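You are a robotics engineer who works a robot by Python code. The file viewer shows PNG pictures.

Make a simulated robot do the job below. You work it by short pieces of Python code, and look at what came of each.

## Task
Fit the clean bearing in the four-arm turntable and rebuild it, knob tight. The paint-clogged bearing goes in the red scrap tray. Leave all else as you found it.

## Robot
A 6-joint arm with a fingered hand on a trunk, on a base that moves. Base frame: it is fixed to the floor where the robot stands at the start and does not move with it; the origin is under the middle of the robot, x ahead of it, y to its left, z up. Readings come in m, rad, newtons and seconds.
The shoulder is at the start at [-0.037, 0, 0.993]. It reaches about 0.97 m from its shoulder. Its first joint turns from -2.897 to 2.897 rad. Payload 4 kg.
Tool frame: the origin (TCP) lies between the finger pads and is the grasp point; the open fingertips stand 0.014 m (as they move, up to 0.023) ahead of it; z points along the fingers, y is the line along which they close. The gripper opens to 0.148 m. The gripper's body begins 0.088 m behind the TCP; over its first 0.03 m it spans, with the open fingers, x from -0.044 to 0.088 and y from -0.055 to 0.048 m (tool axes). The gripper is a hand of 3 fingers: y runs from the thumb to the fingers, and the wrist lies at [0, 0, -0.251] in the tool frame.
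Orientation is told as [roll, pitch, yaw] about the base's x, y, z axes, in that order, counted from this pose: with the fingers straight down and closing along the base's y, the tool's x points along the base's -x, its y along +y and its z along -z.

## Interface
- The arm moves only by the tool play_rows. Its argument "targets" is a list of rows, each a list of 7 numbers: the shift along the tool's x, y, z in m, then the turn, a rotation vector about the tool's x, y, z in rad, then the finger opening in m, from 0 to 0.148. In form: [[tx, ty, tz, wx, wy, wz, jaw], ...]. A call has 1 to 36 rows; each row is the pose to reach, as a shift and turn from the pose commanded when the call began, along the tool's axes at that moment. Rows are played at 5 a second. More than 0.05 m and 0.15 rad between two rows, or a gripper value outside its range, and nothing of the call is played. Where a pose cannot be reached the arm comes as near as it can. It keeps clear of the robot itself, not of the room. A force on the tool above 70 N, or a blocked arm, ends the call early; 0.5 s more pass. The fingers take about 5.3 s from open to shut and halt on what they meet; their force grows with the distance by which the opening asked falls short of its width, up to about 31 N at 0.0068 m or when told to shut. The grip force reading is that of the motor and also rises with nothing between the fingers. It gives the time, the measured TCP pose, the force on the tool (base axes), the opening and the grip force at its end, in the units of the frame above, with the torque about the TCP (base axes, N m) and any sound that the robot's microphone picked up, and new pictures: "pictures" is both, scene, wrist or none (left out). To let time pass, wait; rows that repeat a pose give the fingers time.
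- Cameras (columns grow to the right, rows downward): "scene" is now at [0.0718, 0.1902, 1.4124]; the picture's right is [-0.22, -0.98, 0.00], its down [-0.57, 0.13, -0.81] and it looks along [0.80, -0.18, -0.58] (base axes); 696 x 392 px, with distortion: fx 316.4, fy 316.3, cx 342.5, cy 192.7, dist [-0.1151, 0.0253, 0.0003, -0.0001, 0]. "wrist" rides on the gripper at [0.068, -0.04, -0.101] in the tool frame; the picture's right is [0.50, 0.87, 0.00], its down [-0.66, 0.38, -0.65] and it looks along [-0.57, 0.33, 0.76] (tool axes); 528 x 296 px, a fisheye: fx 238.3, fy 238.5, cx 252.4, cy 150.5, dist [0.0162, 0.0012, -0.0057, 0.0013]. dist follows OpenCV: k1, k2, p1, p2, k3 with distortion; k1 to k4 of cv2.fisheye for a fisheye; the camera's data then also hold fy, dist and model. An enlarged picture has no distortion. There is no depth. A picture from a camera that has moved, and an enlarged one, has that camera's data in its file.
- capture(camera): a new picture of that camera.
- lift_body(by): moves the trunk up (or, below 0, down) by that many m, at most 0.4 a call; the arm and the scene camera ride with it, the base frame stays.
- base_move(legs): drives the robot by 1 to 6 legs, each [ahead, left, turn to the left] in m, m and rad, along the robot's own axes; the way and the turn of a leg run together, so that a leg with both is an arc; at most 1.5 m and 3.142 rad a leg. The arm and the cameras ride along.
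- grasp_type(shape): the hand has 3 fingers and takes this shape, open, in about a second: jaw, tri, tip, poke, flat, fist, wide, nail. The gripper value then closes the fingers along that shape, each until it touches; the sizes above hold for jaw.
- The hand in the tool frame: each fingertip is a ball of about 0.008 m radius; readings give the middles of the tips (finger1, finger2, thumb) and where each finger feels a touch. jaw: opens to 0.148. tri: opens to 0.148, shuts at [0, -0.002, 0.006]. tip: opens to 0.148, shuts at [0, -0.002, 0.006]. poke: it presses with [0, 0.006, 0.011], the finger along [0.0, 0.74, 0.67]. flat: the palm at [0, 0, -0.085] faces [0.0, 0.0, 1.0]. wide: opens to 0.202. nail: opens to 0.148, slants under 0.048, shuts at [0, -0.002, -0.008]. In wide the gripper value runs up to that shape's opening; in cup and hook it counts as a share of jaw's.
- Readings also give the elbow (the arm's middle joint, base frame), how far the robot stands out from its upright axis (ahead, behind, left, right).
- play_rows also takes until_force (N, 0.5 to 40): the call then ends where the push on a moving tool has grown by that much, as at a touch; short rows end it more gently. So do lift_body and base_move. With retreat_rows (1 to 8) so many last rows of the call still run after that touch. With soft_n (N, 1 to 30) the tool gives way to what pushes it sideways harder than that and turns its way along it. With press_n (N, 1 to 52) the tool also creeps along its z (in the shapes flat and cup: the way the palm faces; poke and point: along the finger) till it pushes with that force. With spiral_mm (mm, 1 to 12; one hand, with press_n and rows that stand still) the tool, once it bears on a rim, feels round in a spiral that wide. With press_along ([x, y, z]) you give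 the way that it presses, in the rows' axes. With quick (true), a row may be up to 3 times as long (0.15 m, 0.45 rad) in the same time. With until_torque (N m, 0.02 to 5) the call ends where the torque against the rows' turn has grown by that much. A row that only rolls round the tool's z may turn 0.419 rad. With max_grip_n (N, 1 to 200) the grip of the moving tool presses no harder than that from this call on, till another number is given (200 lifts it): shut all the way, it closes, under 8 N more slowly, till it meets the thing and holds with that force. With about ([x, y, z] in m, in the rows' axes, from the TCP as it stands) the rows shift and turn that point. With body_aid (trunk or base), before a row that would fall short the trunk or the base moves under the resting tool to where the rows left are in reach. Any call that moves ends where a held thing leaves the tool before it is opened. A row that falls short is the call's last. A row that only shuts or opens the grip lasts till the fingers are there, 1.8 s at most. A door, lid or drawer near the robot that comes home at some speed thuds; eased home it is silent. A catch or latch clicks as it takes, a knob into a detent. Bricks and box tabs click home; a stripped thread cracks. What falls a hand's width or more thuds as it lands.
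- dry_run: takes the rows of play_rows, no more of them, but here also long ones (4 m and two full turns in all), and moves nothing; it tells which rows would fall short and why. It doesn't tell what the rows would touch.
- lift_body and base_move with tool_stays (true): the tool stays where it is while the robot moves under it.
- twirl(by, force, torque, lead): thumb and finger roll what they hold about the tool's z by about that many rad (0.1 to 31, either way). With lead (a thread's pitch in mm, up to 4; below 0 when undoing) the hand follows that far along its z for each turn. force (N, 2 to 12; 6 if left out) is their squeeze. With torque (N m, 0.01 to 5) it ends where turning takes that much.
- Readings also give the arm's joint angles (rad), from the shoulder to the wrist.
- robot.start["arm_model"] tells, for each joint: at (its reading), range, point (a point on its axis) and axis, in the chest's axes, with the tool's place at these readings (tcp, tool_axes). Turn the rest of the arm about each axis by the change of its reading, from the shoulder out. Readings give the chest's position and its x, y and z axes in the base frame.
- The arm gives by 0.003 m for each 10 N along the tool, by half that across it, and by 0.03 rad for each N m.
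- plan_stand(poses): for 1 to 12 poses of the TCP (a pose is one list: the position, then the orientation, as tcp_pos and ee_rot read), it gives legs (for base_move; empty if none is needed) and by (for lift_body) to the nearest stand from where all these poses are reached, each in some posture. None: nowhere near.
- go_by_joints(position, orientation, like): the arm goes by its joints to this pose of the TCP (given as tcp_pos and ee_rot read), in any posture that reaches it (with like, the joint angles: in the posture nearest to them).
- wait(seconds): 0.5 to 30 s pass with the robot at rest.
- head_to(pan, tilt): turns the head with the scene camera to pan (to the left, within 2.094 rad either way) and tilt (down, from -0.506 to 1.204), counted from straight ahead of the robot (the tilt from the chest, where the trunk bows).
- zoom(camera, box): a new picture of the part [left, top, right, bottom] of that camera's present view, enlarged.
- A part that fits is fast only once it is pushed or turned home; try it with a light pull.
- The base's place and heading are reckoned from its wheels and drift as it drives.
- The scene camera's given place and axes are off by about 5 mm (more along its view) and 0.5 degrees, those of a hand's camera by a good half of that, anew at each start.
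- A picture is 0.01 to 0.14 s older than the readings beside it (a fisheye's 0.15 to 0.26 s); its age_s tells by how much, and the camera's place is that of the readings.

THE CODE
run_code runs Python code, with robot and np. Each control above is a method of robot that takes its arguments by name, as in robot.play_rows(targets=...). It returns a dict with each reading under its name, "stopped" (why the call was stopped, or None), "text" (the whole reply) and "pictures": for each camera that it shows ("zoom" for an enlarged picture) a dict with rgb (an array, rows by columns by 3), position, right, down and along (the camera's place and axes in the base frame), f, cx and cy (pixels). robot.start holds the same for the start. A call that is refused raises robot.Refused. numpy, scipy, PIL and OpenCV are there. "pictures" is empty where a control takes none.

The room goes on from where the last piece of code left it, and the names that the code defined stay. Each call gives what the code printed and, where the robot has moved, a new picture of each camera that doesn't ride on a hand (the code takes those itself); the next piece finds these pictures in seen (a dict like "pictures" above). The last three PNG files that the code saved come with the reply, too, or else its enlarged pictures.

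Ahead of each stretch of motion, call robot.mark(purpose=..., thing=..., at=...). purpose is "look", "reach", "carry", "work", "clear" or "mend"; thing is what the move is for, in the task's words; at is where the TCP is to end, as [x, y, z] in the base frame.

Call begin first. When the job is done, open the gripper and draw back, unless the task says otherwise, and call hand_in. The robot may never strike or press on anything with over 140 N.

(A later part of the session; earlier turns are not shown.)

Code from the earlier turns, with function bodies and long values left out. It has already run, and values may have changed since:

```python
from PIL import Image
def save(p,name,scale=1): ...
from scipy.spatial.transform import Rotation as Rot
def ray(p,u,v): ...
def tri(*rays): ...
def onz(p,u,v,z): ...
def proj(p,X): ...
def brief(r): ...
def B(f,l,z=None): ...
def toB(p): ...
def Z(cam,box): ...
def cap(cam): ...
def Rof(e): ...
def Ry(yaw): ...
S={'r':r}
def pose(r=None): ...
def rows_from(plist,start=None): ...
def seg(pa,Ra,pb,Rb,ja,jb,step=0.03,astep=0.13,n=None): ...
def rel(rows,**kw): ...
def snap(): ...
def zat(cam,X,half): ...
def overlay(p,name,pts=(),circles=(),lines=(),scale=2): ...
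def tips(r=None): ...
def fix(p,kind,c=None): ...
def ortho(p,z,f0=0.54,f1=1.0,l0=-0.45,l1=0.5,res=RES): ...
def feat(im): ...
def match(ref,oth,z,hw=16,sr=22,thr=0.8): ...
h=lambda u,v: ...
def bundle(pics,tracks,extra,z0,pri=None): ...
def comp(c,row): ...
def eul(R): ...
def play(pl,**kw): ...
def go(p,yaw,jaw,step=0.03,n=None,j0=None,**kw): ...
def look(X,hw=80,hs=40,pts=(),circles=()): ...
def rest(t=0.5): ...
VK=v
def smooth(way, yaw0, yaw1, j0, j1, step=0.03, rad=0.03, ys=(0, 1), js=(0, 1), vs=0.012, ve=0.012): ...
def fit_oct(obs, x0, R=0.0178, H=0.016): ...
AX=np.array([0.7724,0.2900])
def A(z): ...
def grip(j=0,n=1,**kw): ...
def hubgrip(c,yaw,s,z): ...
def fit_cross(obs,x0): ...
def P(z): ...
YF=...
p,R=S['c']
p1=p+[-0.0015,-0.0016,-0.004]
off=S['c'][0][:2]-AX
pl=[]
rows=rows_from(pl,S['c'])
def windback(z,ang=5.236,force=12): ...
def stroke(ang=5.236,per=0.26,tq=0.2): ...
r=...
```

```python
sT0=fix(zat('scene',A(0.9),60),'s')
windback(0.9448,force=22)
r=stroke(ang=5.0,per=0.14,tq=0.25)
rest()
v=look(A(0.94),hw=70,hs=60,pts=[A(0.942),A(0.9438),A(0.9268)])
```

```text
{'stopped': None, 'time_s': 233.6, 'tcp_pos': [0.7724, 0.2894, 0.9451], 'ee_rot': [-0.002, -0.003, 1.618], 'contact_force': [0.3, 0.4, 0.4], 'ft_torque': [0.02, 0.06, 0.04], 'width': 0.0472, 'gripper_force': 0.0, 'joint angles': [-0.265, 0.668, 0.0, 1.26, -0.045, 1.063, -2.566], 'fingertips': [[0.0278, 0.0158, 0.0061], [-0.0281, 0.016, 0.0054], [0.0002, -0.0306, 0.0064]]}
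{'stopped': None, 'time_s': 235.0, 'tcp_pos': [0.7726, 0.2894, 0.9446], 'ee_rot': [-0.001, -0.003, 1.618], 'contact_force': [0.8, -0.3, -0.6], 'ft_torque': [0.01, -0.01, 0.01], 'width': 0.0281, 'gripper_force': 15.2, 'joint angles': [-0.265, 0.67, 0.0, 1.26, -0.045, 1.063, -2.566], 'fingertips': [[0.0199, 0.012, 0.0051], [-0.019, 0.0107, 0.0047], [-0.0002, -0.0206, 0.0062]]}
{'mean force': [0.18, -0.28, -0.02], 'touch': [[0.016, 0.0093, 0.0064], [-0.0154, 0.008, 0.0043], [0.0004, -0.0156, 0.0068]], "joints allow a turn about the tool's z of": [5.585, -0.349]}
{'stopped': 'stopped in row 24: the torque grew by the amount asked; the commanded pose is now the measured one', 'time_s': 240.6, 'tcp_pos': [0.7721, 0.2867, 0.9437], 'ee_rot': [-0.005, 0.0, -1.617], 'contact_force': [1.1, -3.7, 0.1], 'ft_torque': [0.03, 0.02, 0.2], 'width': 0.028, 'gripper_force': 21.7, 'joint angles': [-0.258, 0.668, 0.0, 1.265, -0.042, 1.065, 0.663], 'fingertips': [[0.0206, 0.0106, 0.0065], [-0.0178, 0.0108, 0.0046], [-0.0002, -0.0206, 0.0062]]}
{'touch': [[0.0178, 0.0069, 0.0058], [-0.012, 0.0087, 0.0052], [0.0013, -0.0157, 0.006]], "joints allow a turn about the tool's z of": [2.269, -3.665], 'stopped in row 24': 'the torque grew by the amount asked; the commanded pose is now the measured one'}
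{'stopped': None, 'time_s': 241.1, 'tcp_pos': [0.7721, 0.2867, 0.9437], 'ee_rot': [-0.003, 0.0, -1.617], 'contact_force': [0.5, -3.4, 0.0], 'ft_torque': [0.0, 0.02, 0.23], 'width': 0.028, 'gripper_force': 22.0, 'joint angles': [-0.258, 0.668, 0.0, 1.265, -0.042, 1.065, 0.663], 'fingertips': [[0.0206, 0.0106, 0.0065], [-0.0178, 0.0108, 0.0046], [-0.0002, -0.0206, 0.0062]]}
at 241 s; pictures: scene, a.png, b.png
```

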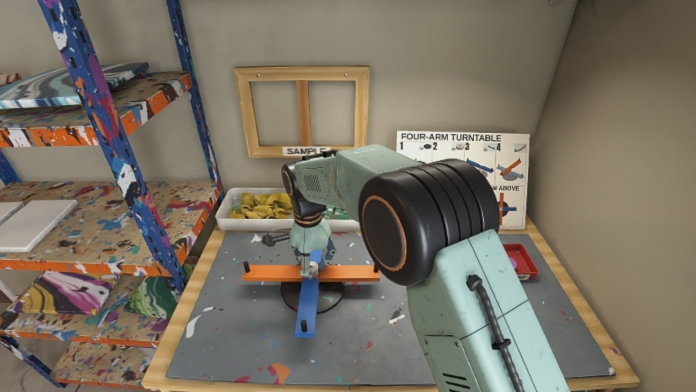

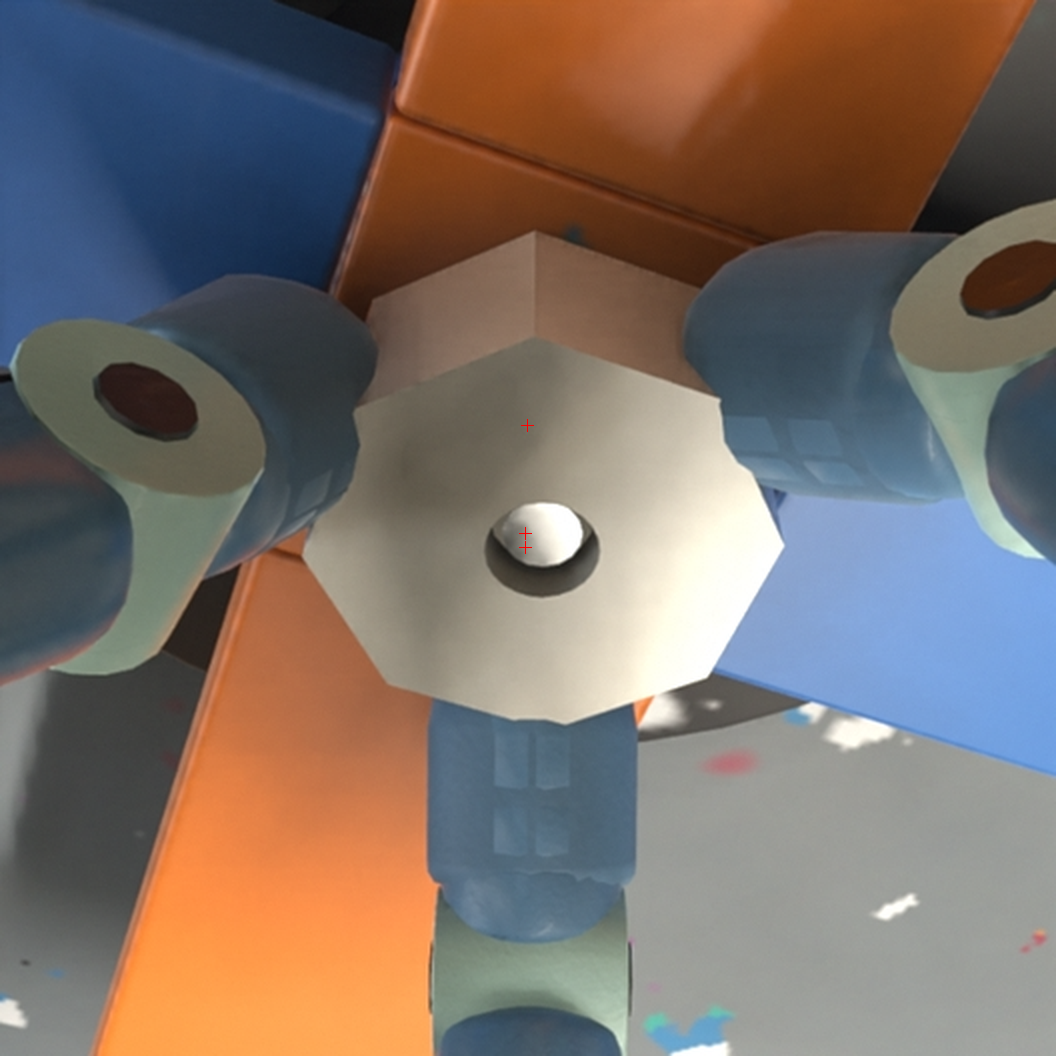

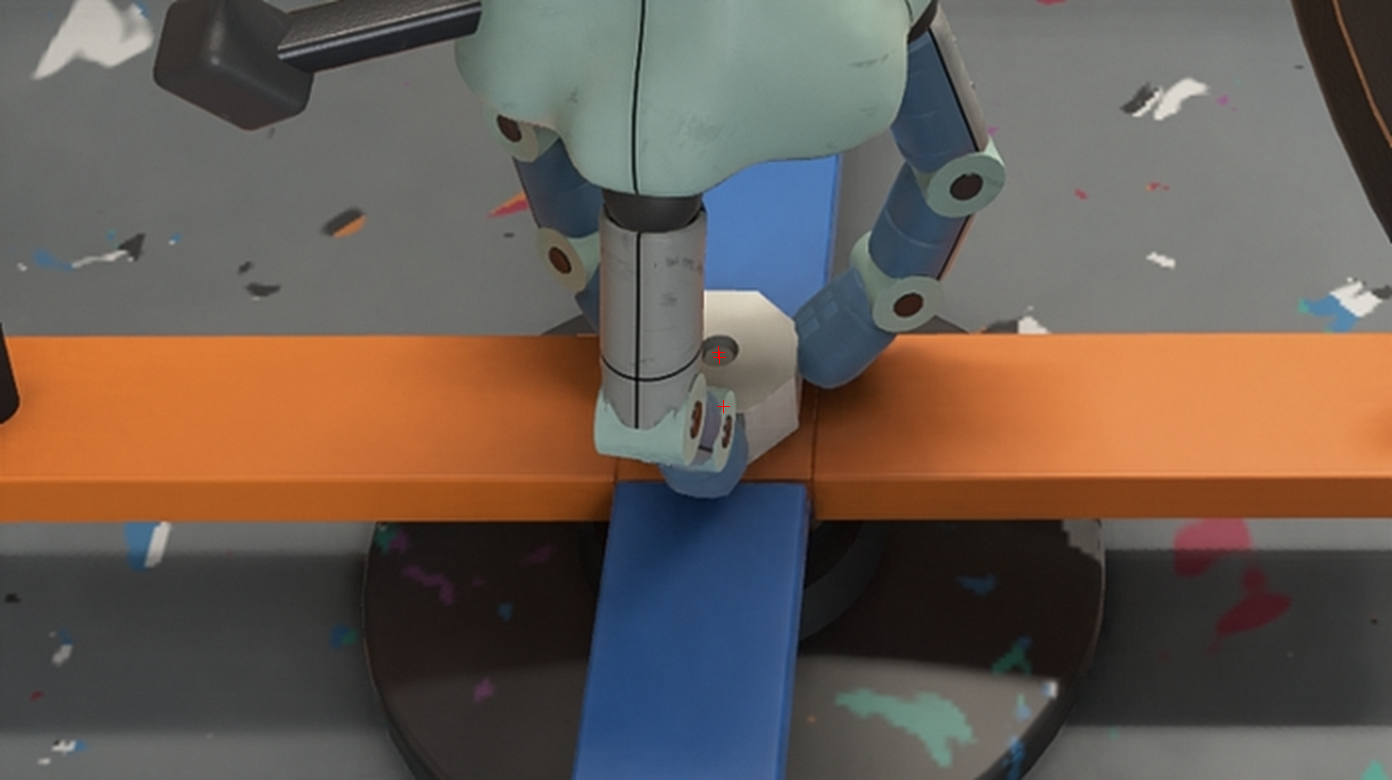

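```python
def kang(a,uvs,c):
    C_=onz(a,*h(*c),0.9438);an=np.array([np.arctan2(*(onz(a,*h(*uv),0.9438)-C_)[1::-1]) for uv in uvs])
    return np.degrees(np.angle(np.exp(8j*an).mean())/8)%45
print(kang(v['fw'],[(535,338),(719,399),(784,544),(707,678),(565,723),(388,684),(304,553),(355,408)],(542.5,549.5)))
VT=v
rows=[[0,0,0,0,0,0.03*i,0] for i in range(1,15)]
r=rel(rows,until_torque=0.22);brief(r)
rest()
v=look(A(0.94),hw=70,hs=60,pts=[A(0.942),A(0.9438),A(0.9268)])
```

```text
29.908981383130822
{'stopped': 'stopped in row 7: the torque grew by the amount asked; the commanded pose is now the measured one', 'time_s': 243.2, 'tcp_pos': [0.77, 0.2861, 0.9441], 'ee_rot': [-0.006, 0.0, -1.789], 'contact_force': [-1.1, -1.9, 0.0], 'ft_torque': [0.04, -0.05, 0.36], 'width': 0.0287, 'gripper_force': 22.3, 'joint angles': [-0.258, 0.663, 0.0, 1.276, -0.04, 1.058, 0.836], 'fingertips': [[0.022, 0.0104, 0.0061], [-0.0168, 0.0088, 0.0031], [-0.0004, -0.0203, 0.0042]]}
{'stopped': None, 'time_s': 243.7, 'tcp_pos': [0.7699, 0.2861, 0.9441], 'ee_rot': [-0.006, 0.002, -1.787], 'contact_force': [-1.3, -0.9, 0.1], 'ft_torque': [0.05, -0.01, 0.37], 'width': 0.0285, 'gripper_force': 21.9, 'joint angles': [-0.258, 0.663, 0.0, 1.276, -0.04, 1.058, 0.834], 'fingertips': [[0.022, 0.0104, 0.0061], [-0.0168, 0.0088, 0.0031], [-0.0004, -0.0203, 0.0042]]}
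at 244 s; pictures: scene, a.png, b.png
```

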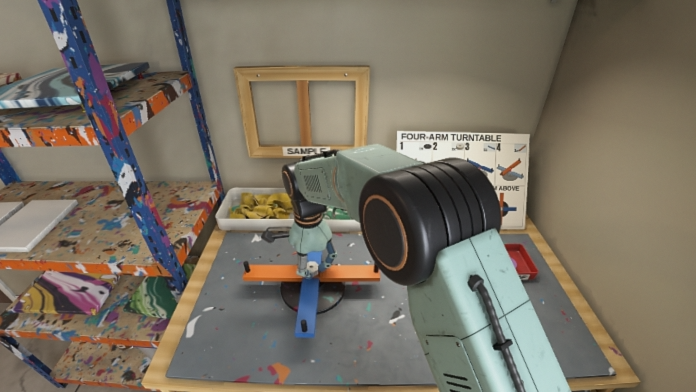

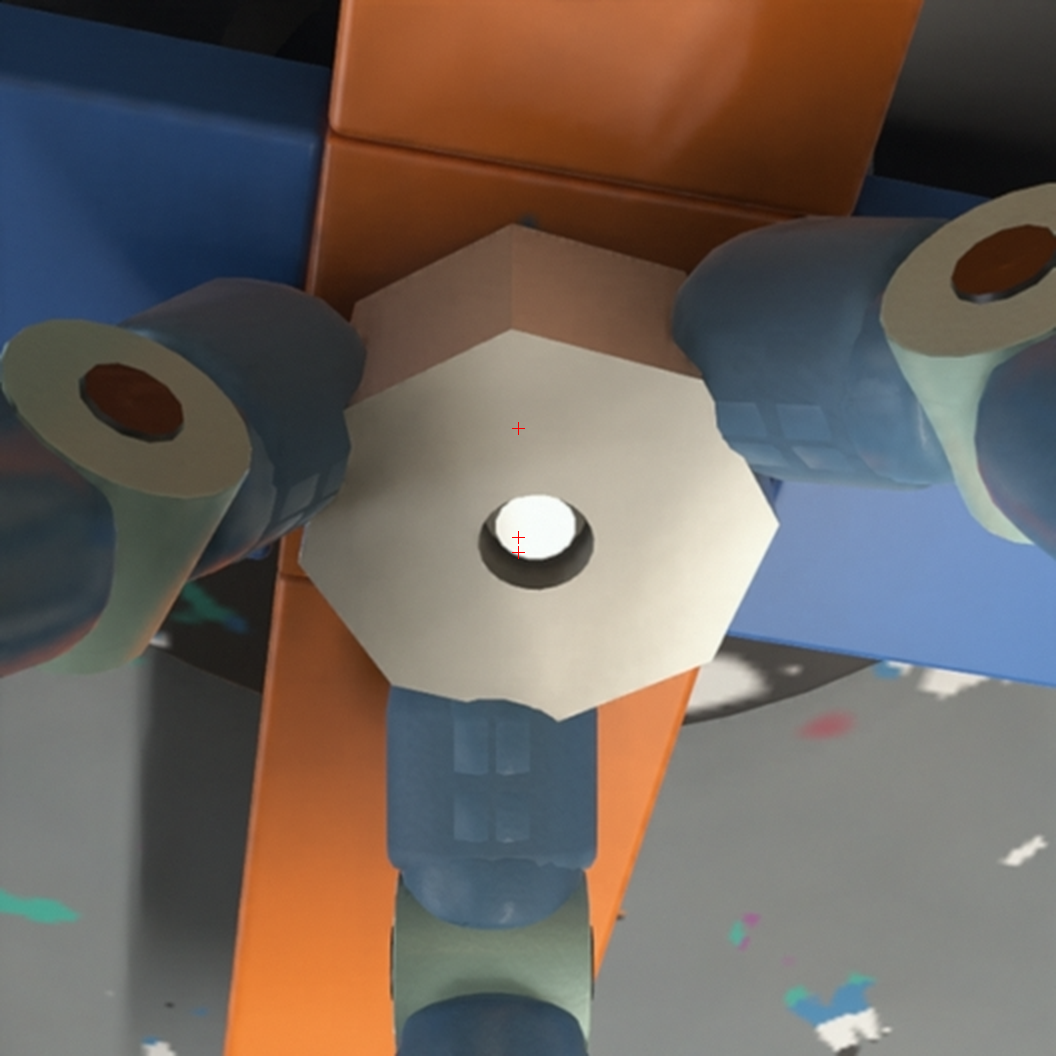

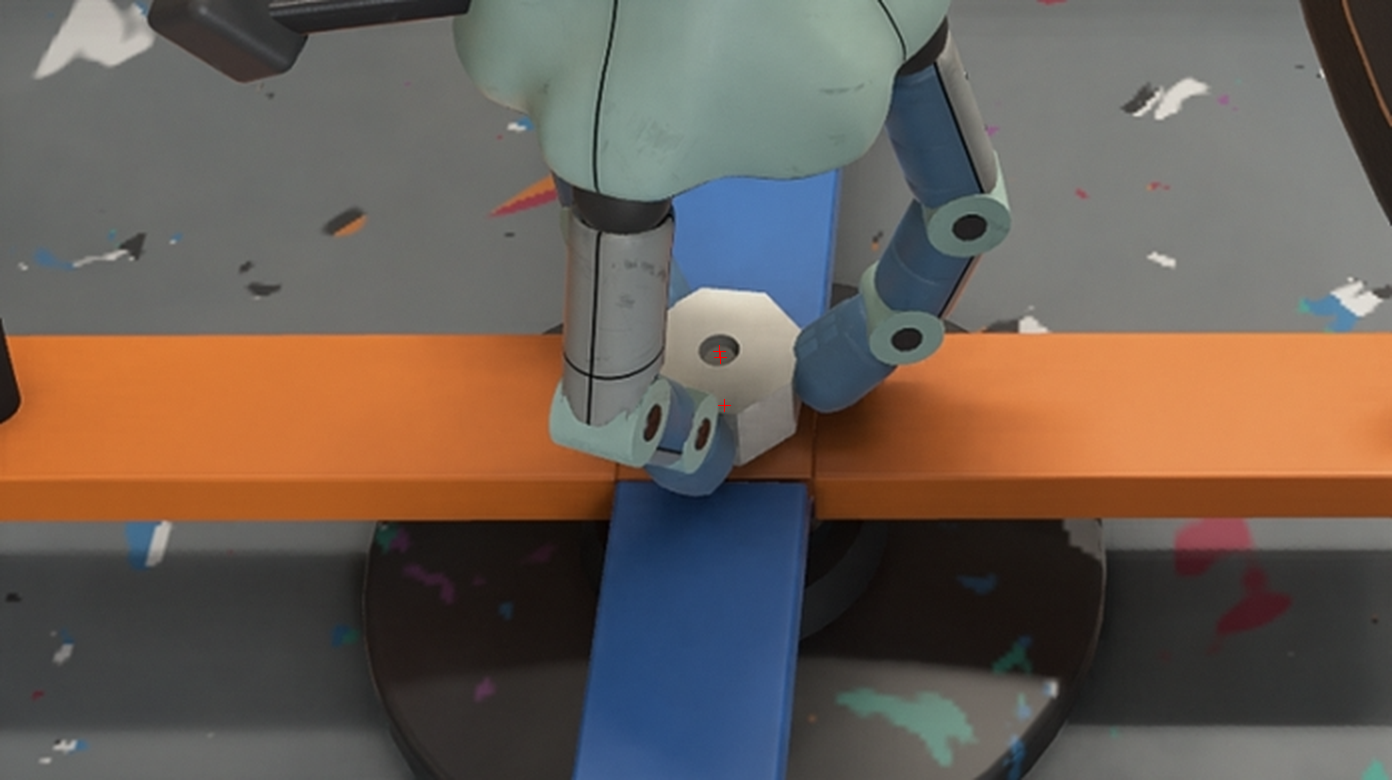

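```python
print(kang(v['fw'],[(513,329),(779,524),(712,660),(558,721),(390,685),(300,560),(345,410)],(536,541.5)))
def crop(p,c,half):
    im=Image.fromarray(np.asarray(p['rgb']).astype(np.uint8));u,w_=h(*c)
    return np.asarray(im.transform((600,600),Image.EXTENT,(u+.5-half,w_+.5-half,u+.5+half,w_+.5+half),Image.BICUBIC))
Image.fromarray(np.hstack([crop(VK['k'],(526.5,510),32),crop(v['k'],(536,541.5),32*57.5/48.3)])).save('a.png')
print(r['text'][-300:])
```

```text
23.49557734223638
ds out: [0.628, 0.291, 0.352, 0.26]
chest position: [0.2311, -0.0678, 1.1061]
chest axes: [[0.9318, 0.3296, -0.1519], [-0.3335, 0.9428, 0.0001], [0.1433, 0.0506, 0.9884]]
head pan, tilt: [-0.222, 0.618]
stopped in row 7: the torque grew by the amount asked; the commanded pose is now the measured one
at 244 s; pictures: a.png
```

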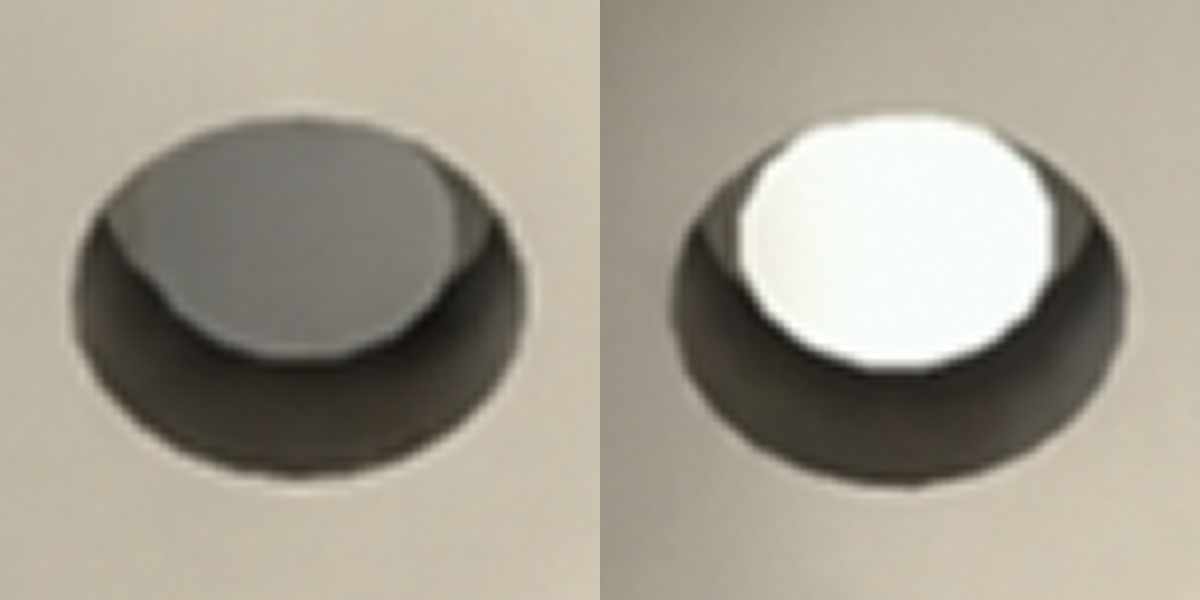

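```python
rows=[[0,0,0,0,0,0.025*i,0] for i in range(1,10)]
r=rel(rows,until_torque=0.18,max_grip_n=27);brief(r);print({k:v for k,v in r.items() if k not in robot.start and k!='text'})
v=look(A(0.94),hw=70,hs=60,pts=[A(0.942),A(0.9438),A(0.9268)])
```

```text
{'stopped': 'stopped in row 4: the torque grew by the amount asked; the commanded pose is now the measured one', 'time_s': 245.1, 'tcp_pos': [0.7682, 0.2846, 0.9428], 'ee_rot': [-0.002, 0.004, -1.84], 'contact_force': [-1.5, -1.4, 0.6], 'ft_torque': [0.02, -0.06, 0.47], 'width': 0.0285, 'gripper_force': 27.0, 'joint angles': [-0.258, 0.658, 0.0, 1.288, -0.038, 1.047, 0.885], 'fingertips': [[0.0226, 0.0095, 0.0046], [-0.0168, 0.0101, 0.0046], [-0.0011, -0.0185, 0.0053]]}
{'touch': [[0.0193, 0.0083, 0.0047], [-0.011, 0.0089, 0.004], [0.0009, -0.0145, 0.005]], "joints allow a turn about the tool's z of": [2.094, -3.84], 'stopped in row 4': 'the torque grew by the amount asked; the commanded pose is now the measured one'}
at 245 s; pictures: scene, a.png, b.png
```

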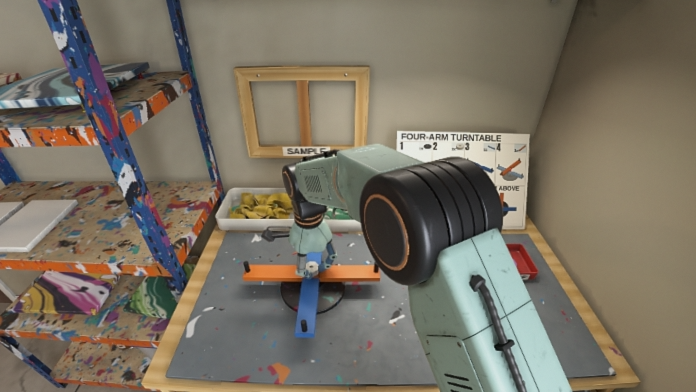

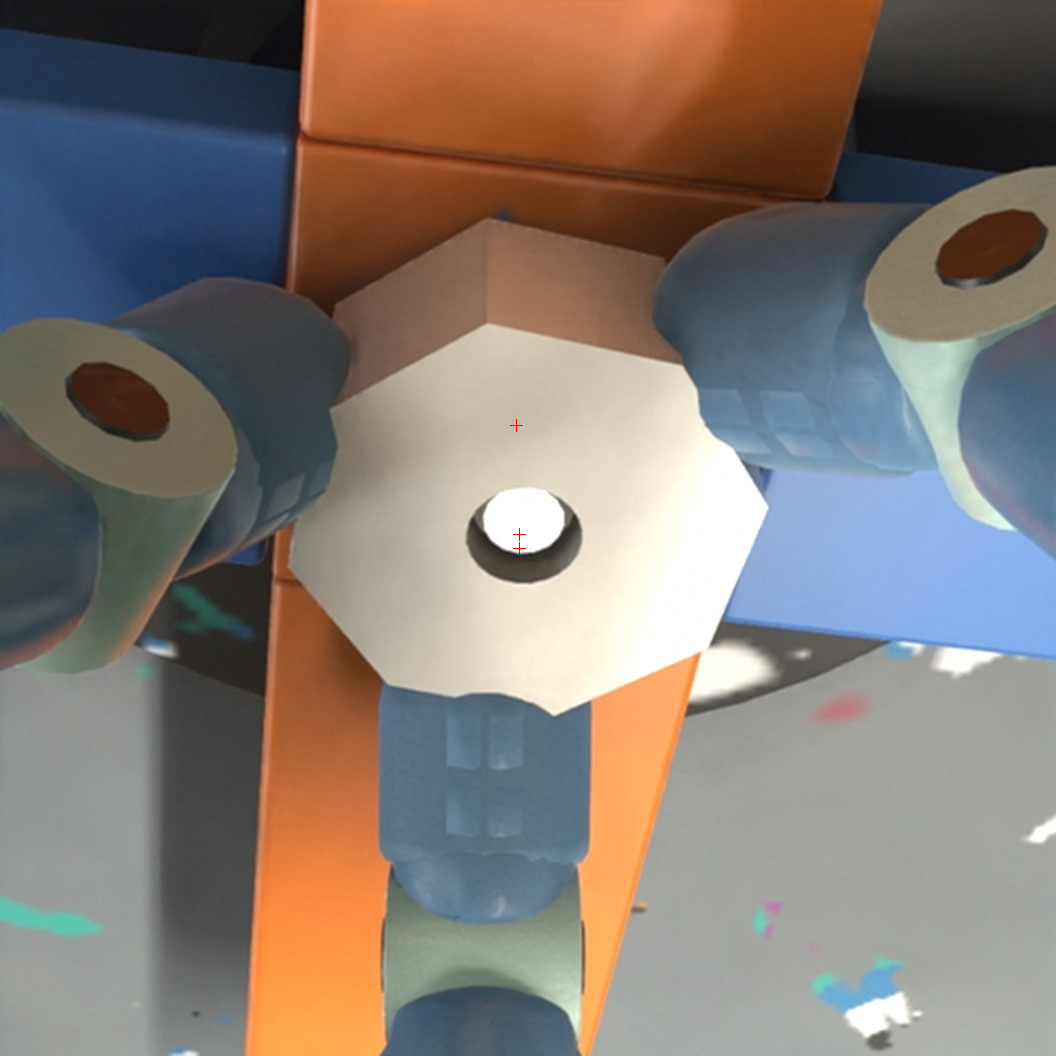

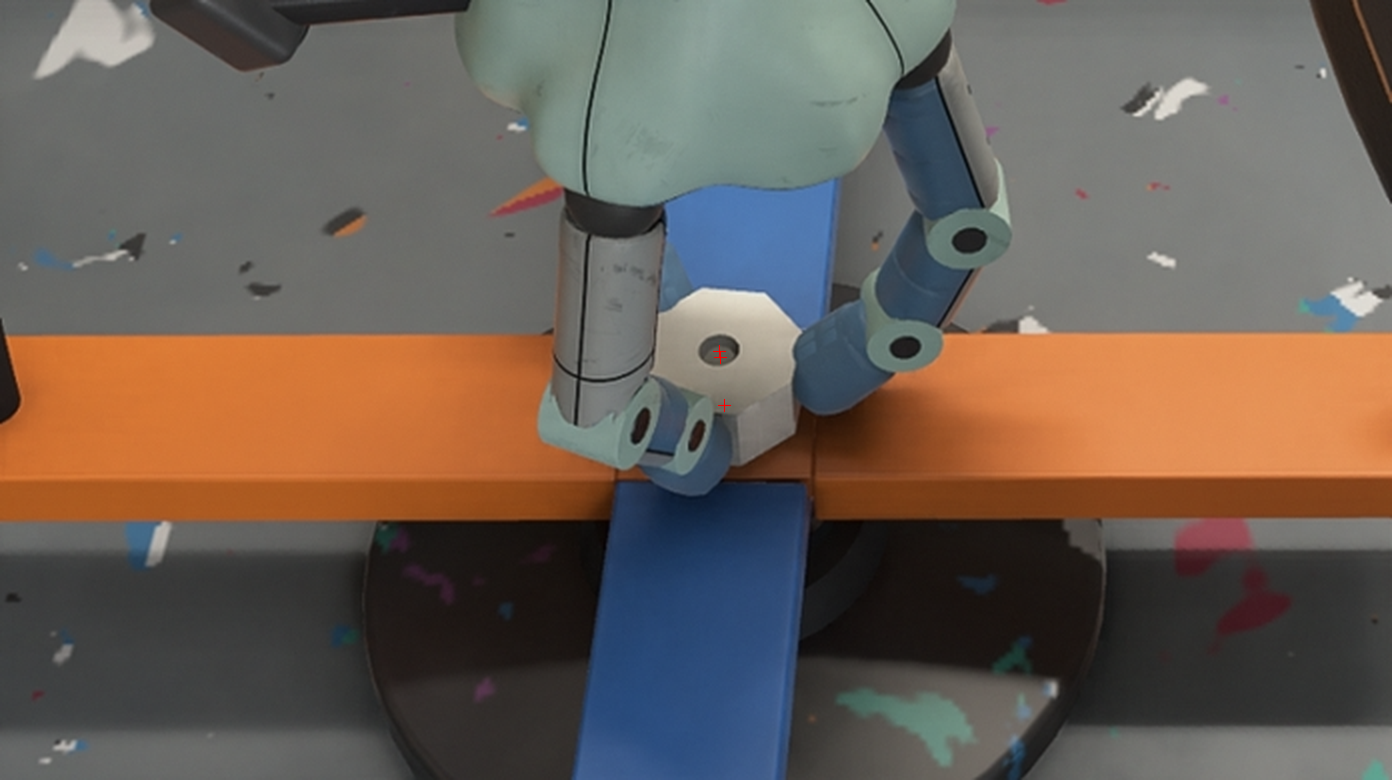

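```python
S['c']=pose();p=S['c'][0]
END=np.array([0.62,0.13,1.15])
robot.mark(purpose='clear',thing='turntable knob',at=END.tolist())
r=grip(0.06)
pl=smooth([p,[p[0],p[1],1.04],END],-1.84,-1.84,0.06,0.13,js=(0.1,1),rad=0.05,vs=0.008,ve=0.012,step=0.03)
r=play(pl)
sF=fix(zat('scene',A(0.92),95),'s');save(sF,'a.png',2)
sG=fix(zat('scene',A(0.935),30),'s');overlay(sG,'b.png',circles=[(A(0.9438),0.0178)])
save(Z('scene',[400,225,600,345]),'c.png',2)
```

```text
{'stopped': None, 'time_s': 246.4, 'tcp_pos': [0.7699, 0.2864, 0.9421], 'ee_rot': [-0.005, 0.002, -1.856], 'contact_force': [0.0, 0.1, 0.1], 'ft_torque': [0.01, 0.02, -0.01], 'width': 0.0607, 'gripper_force': 0.0, 'joint angles': [-0.258, 0.663, 0.0, 1.279, -0.038, 1.052, 0.901], 'fingertips': [[0.033, 0.0188, 0.0055], [-0.0332, 0.0184, 0.0059], [-0.0001, -0.0379, 0.0057]]}
{'mean force': [-0.97, -0.61, 0.22], "joints allow a turn about the tool's z of": [2.094, -3.84]}
{'stopped': None, 'time_s': 249.6, 'tcp_pos': [0.6206, 0.1338, 1.1506], 'ee_rot': [-0.005, -0.002, -1.857], 'contact_force': [-0.5, -0.3, 0.2], 'ft_torque': [-0.02, 0.0, 0.0], 'width': 0.1282, 'gripper_force': 0.0, 'joint angles': [-0.168, -0.066, 0.0, 1.796, -0.024, 1.265, 0.796], 'fingertips': [[0.0632, 0.0366, 0.0063], [-0.0624, 0.0362, 0.0059], [0.0, -0.0734, 0.0058]]}
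{"joints allow a turn about the tool's z of": [2.094, -3.665]}
at 250 s; pictures: scene, a.png, b.png, c.png
```

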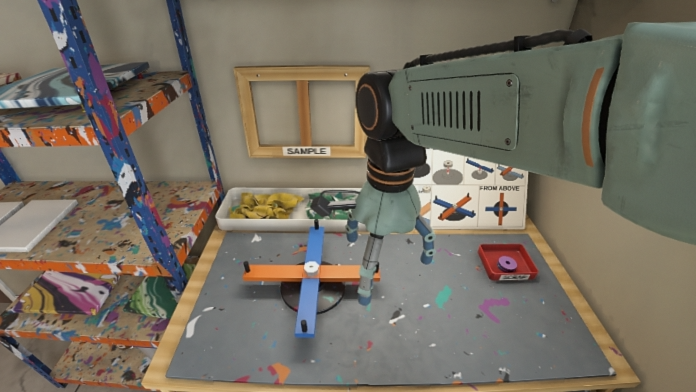

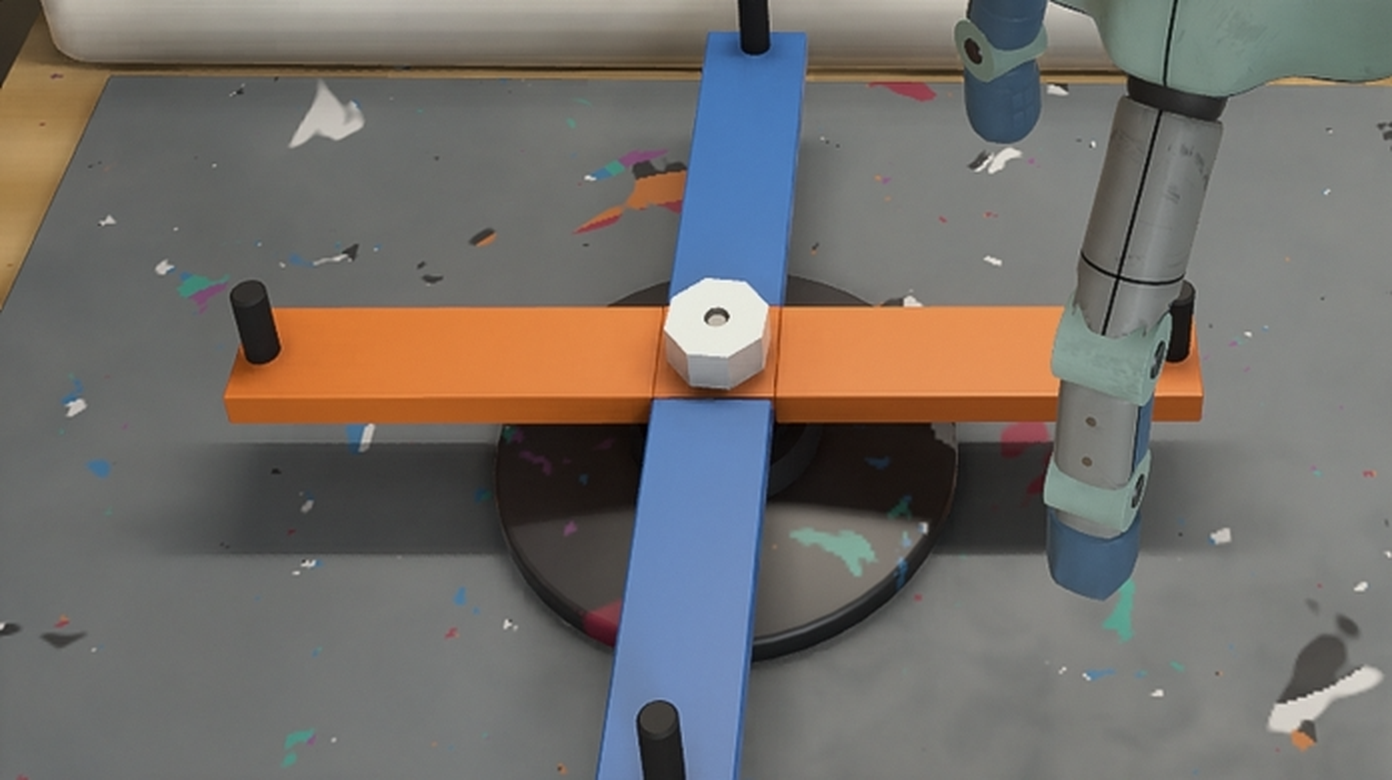

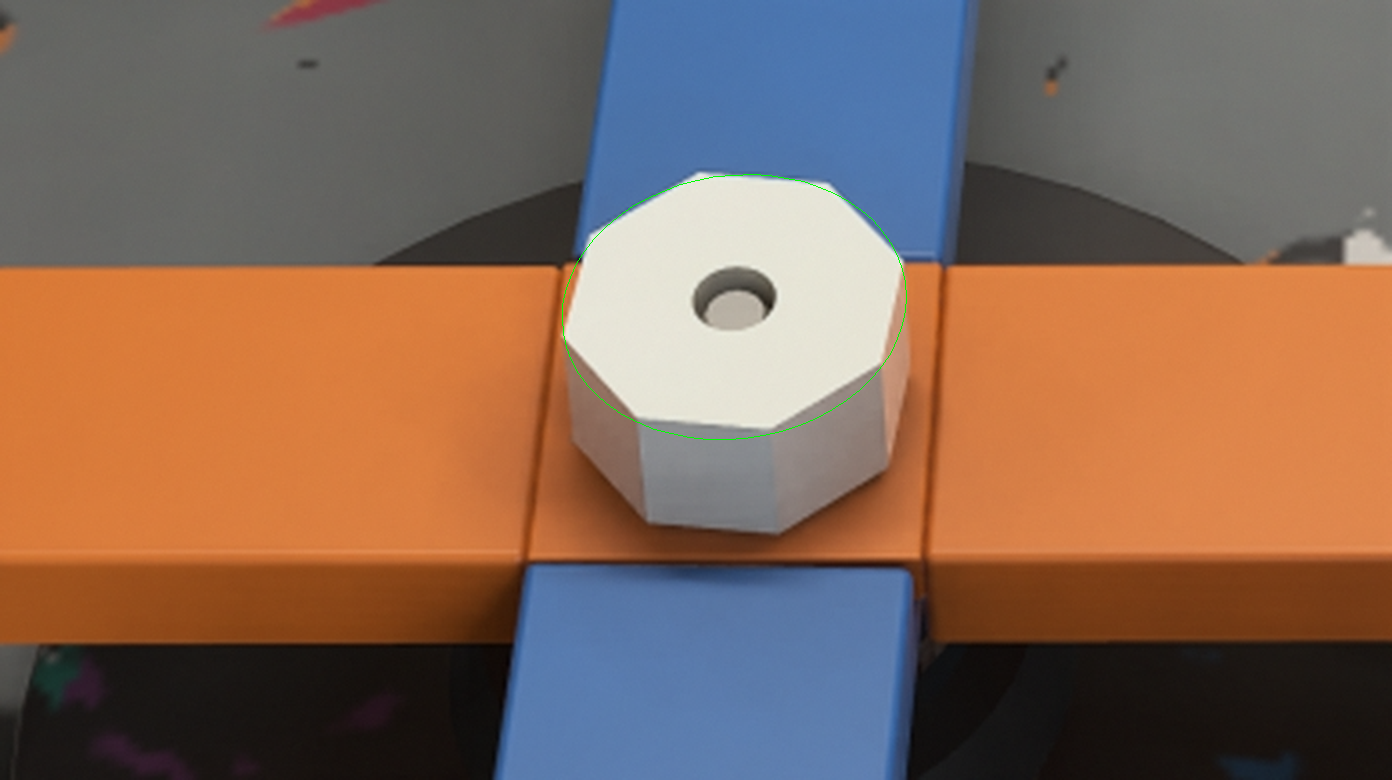

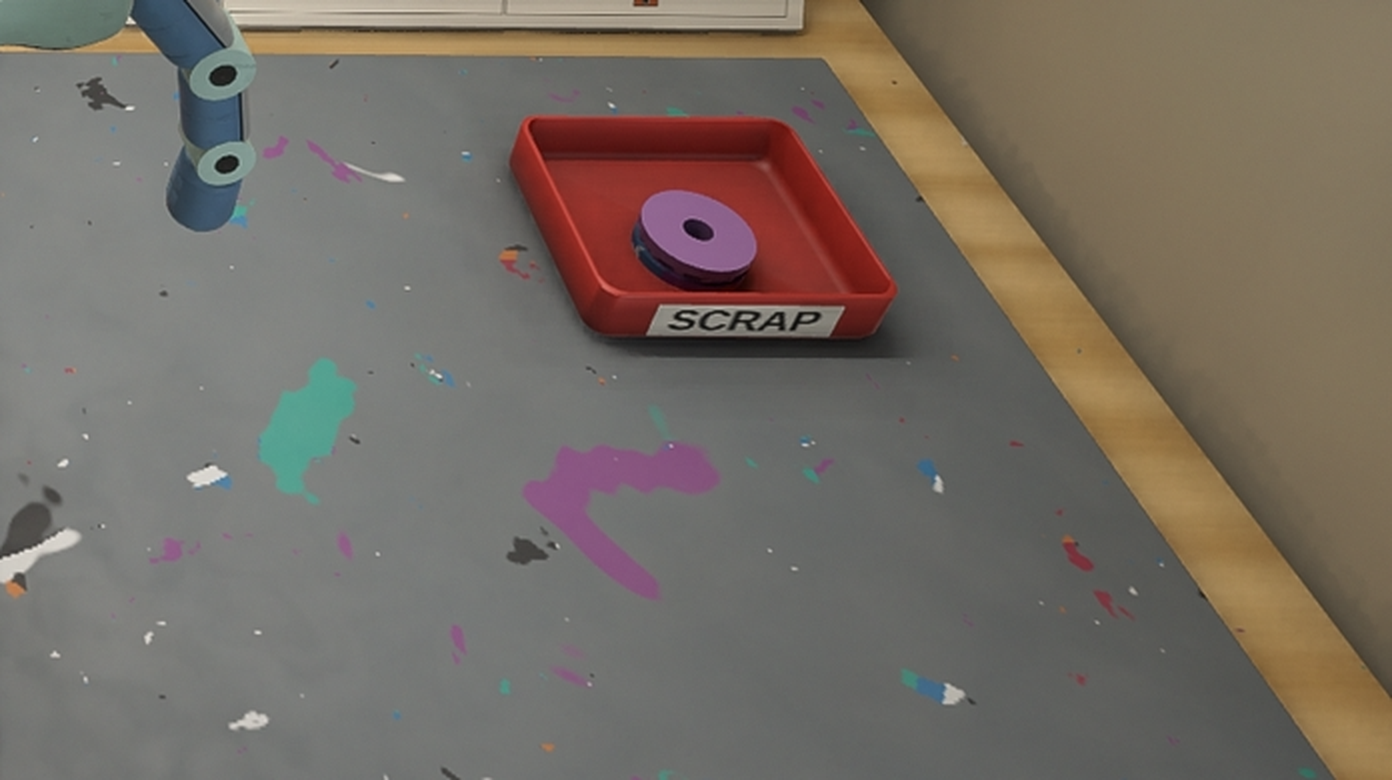

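Request:
hand_in()

```text
Handed in.
```

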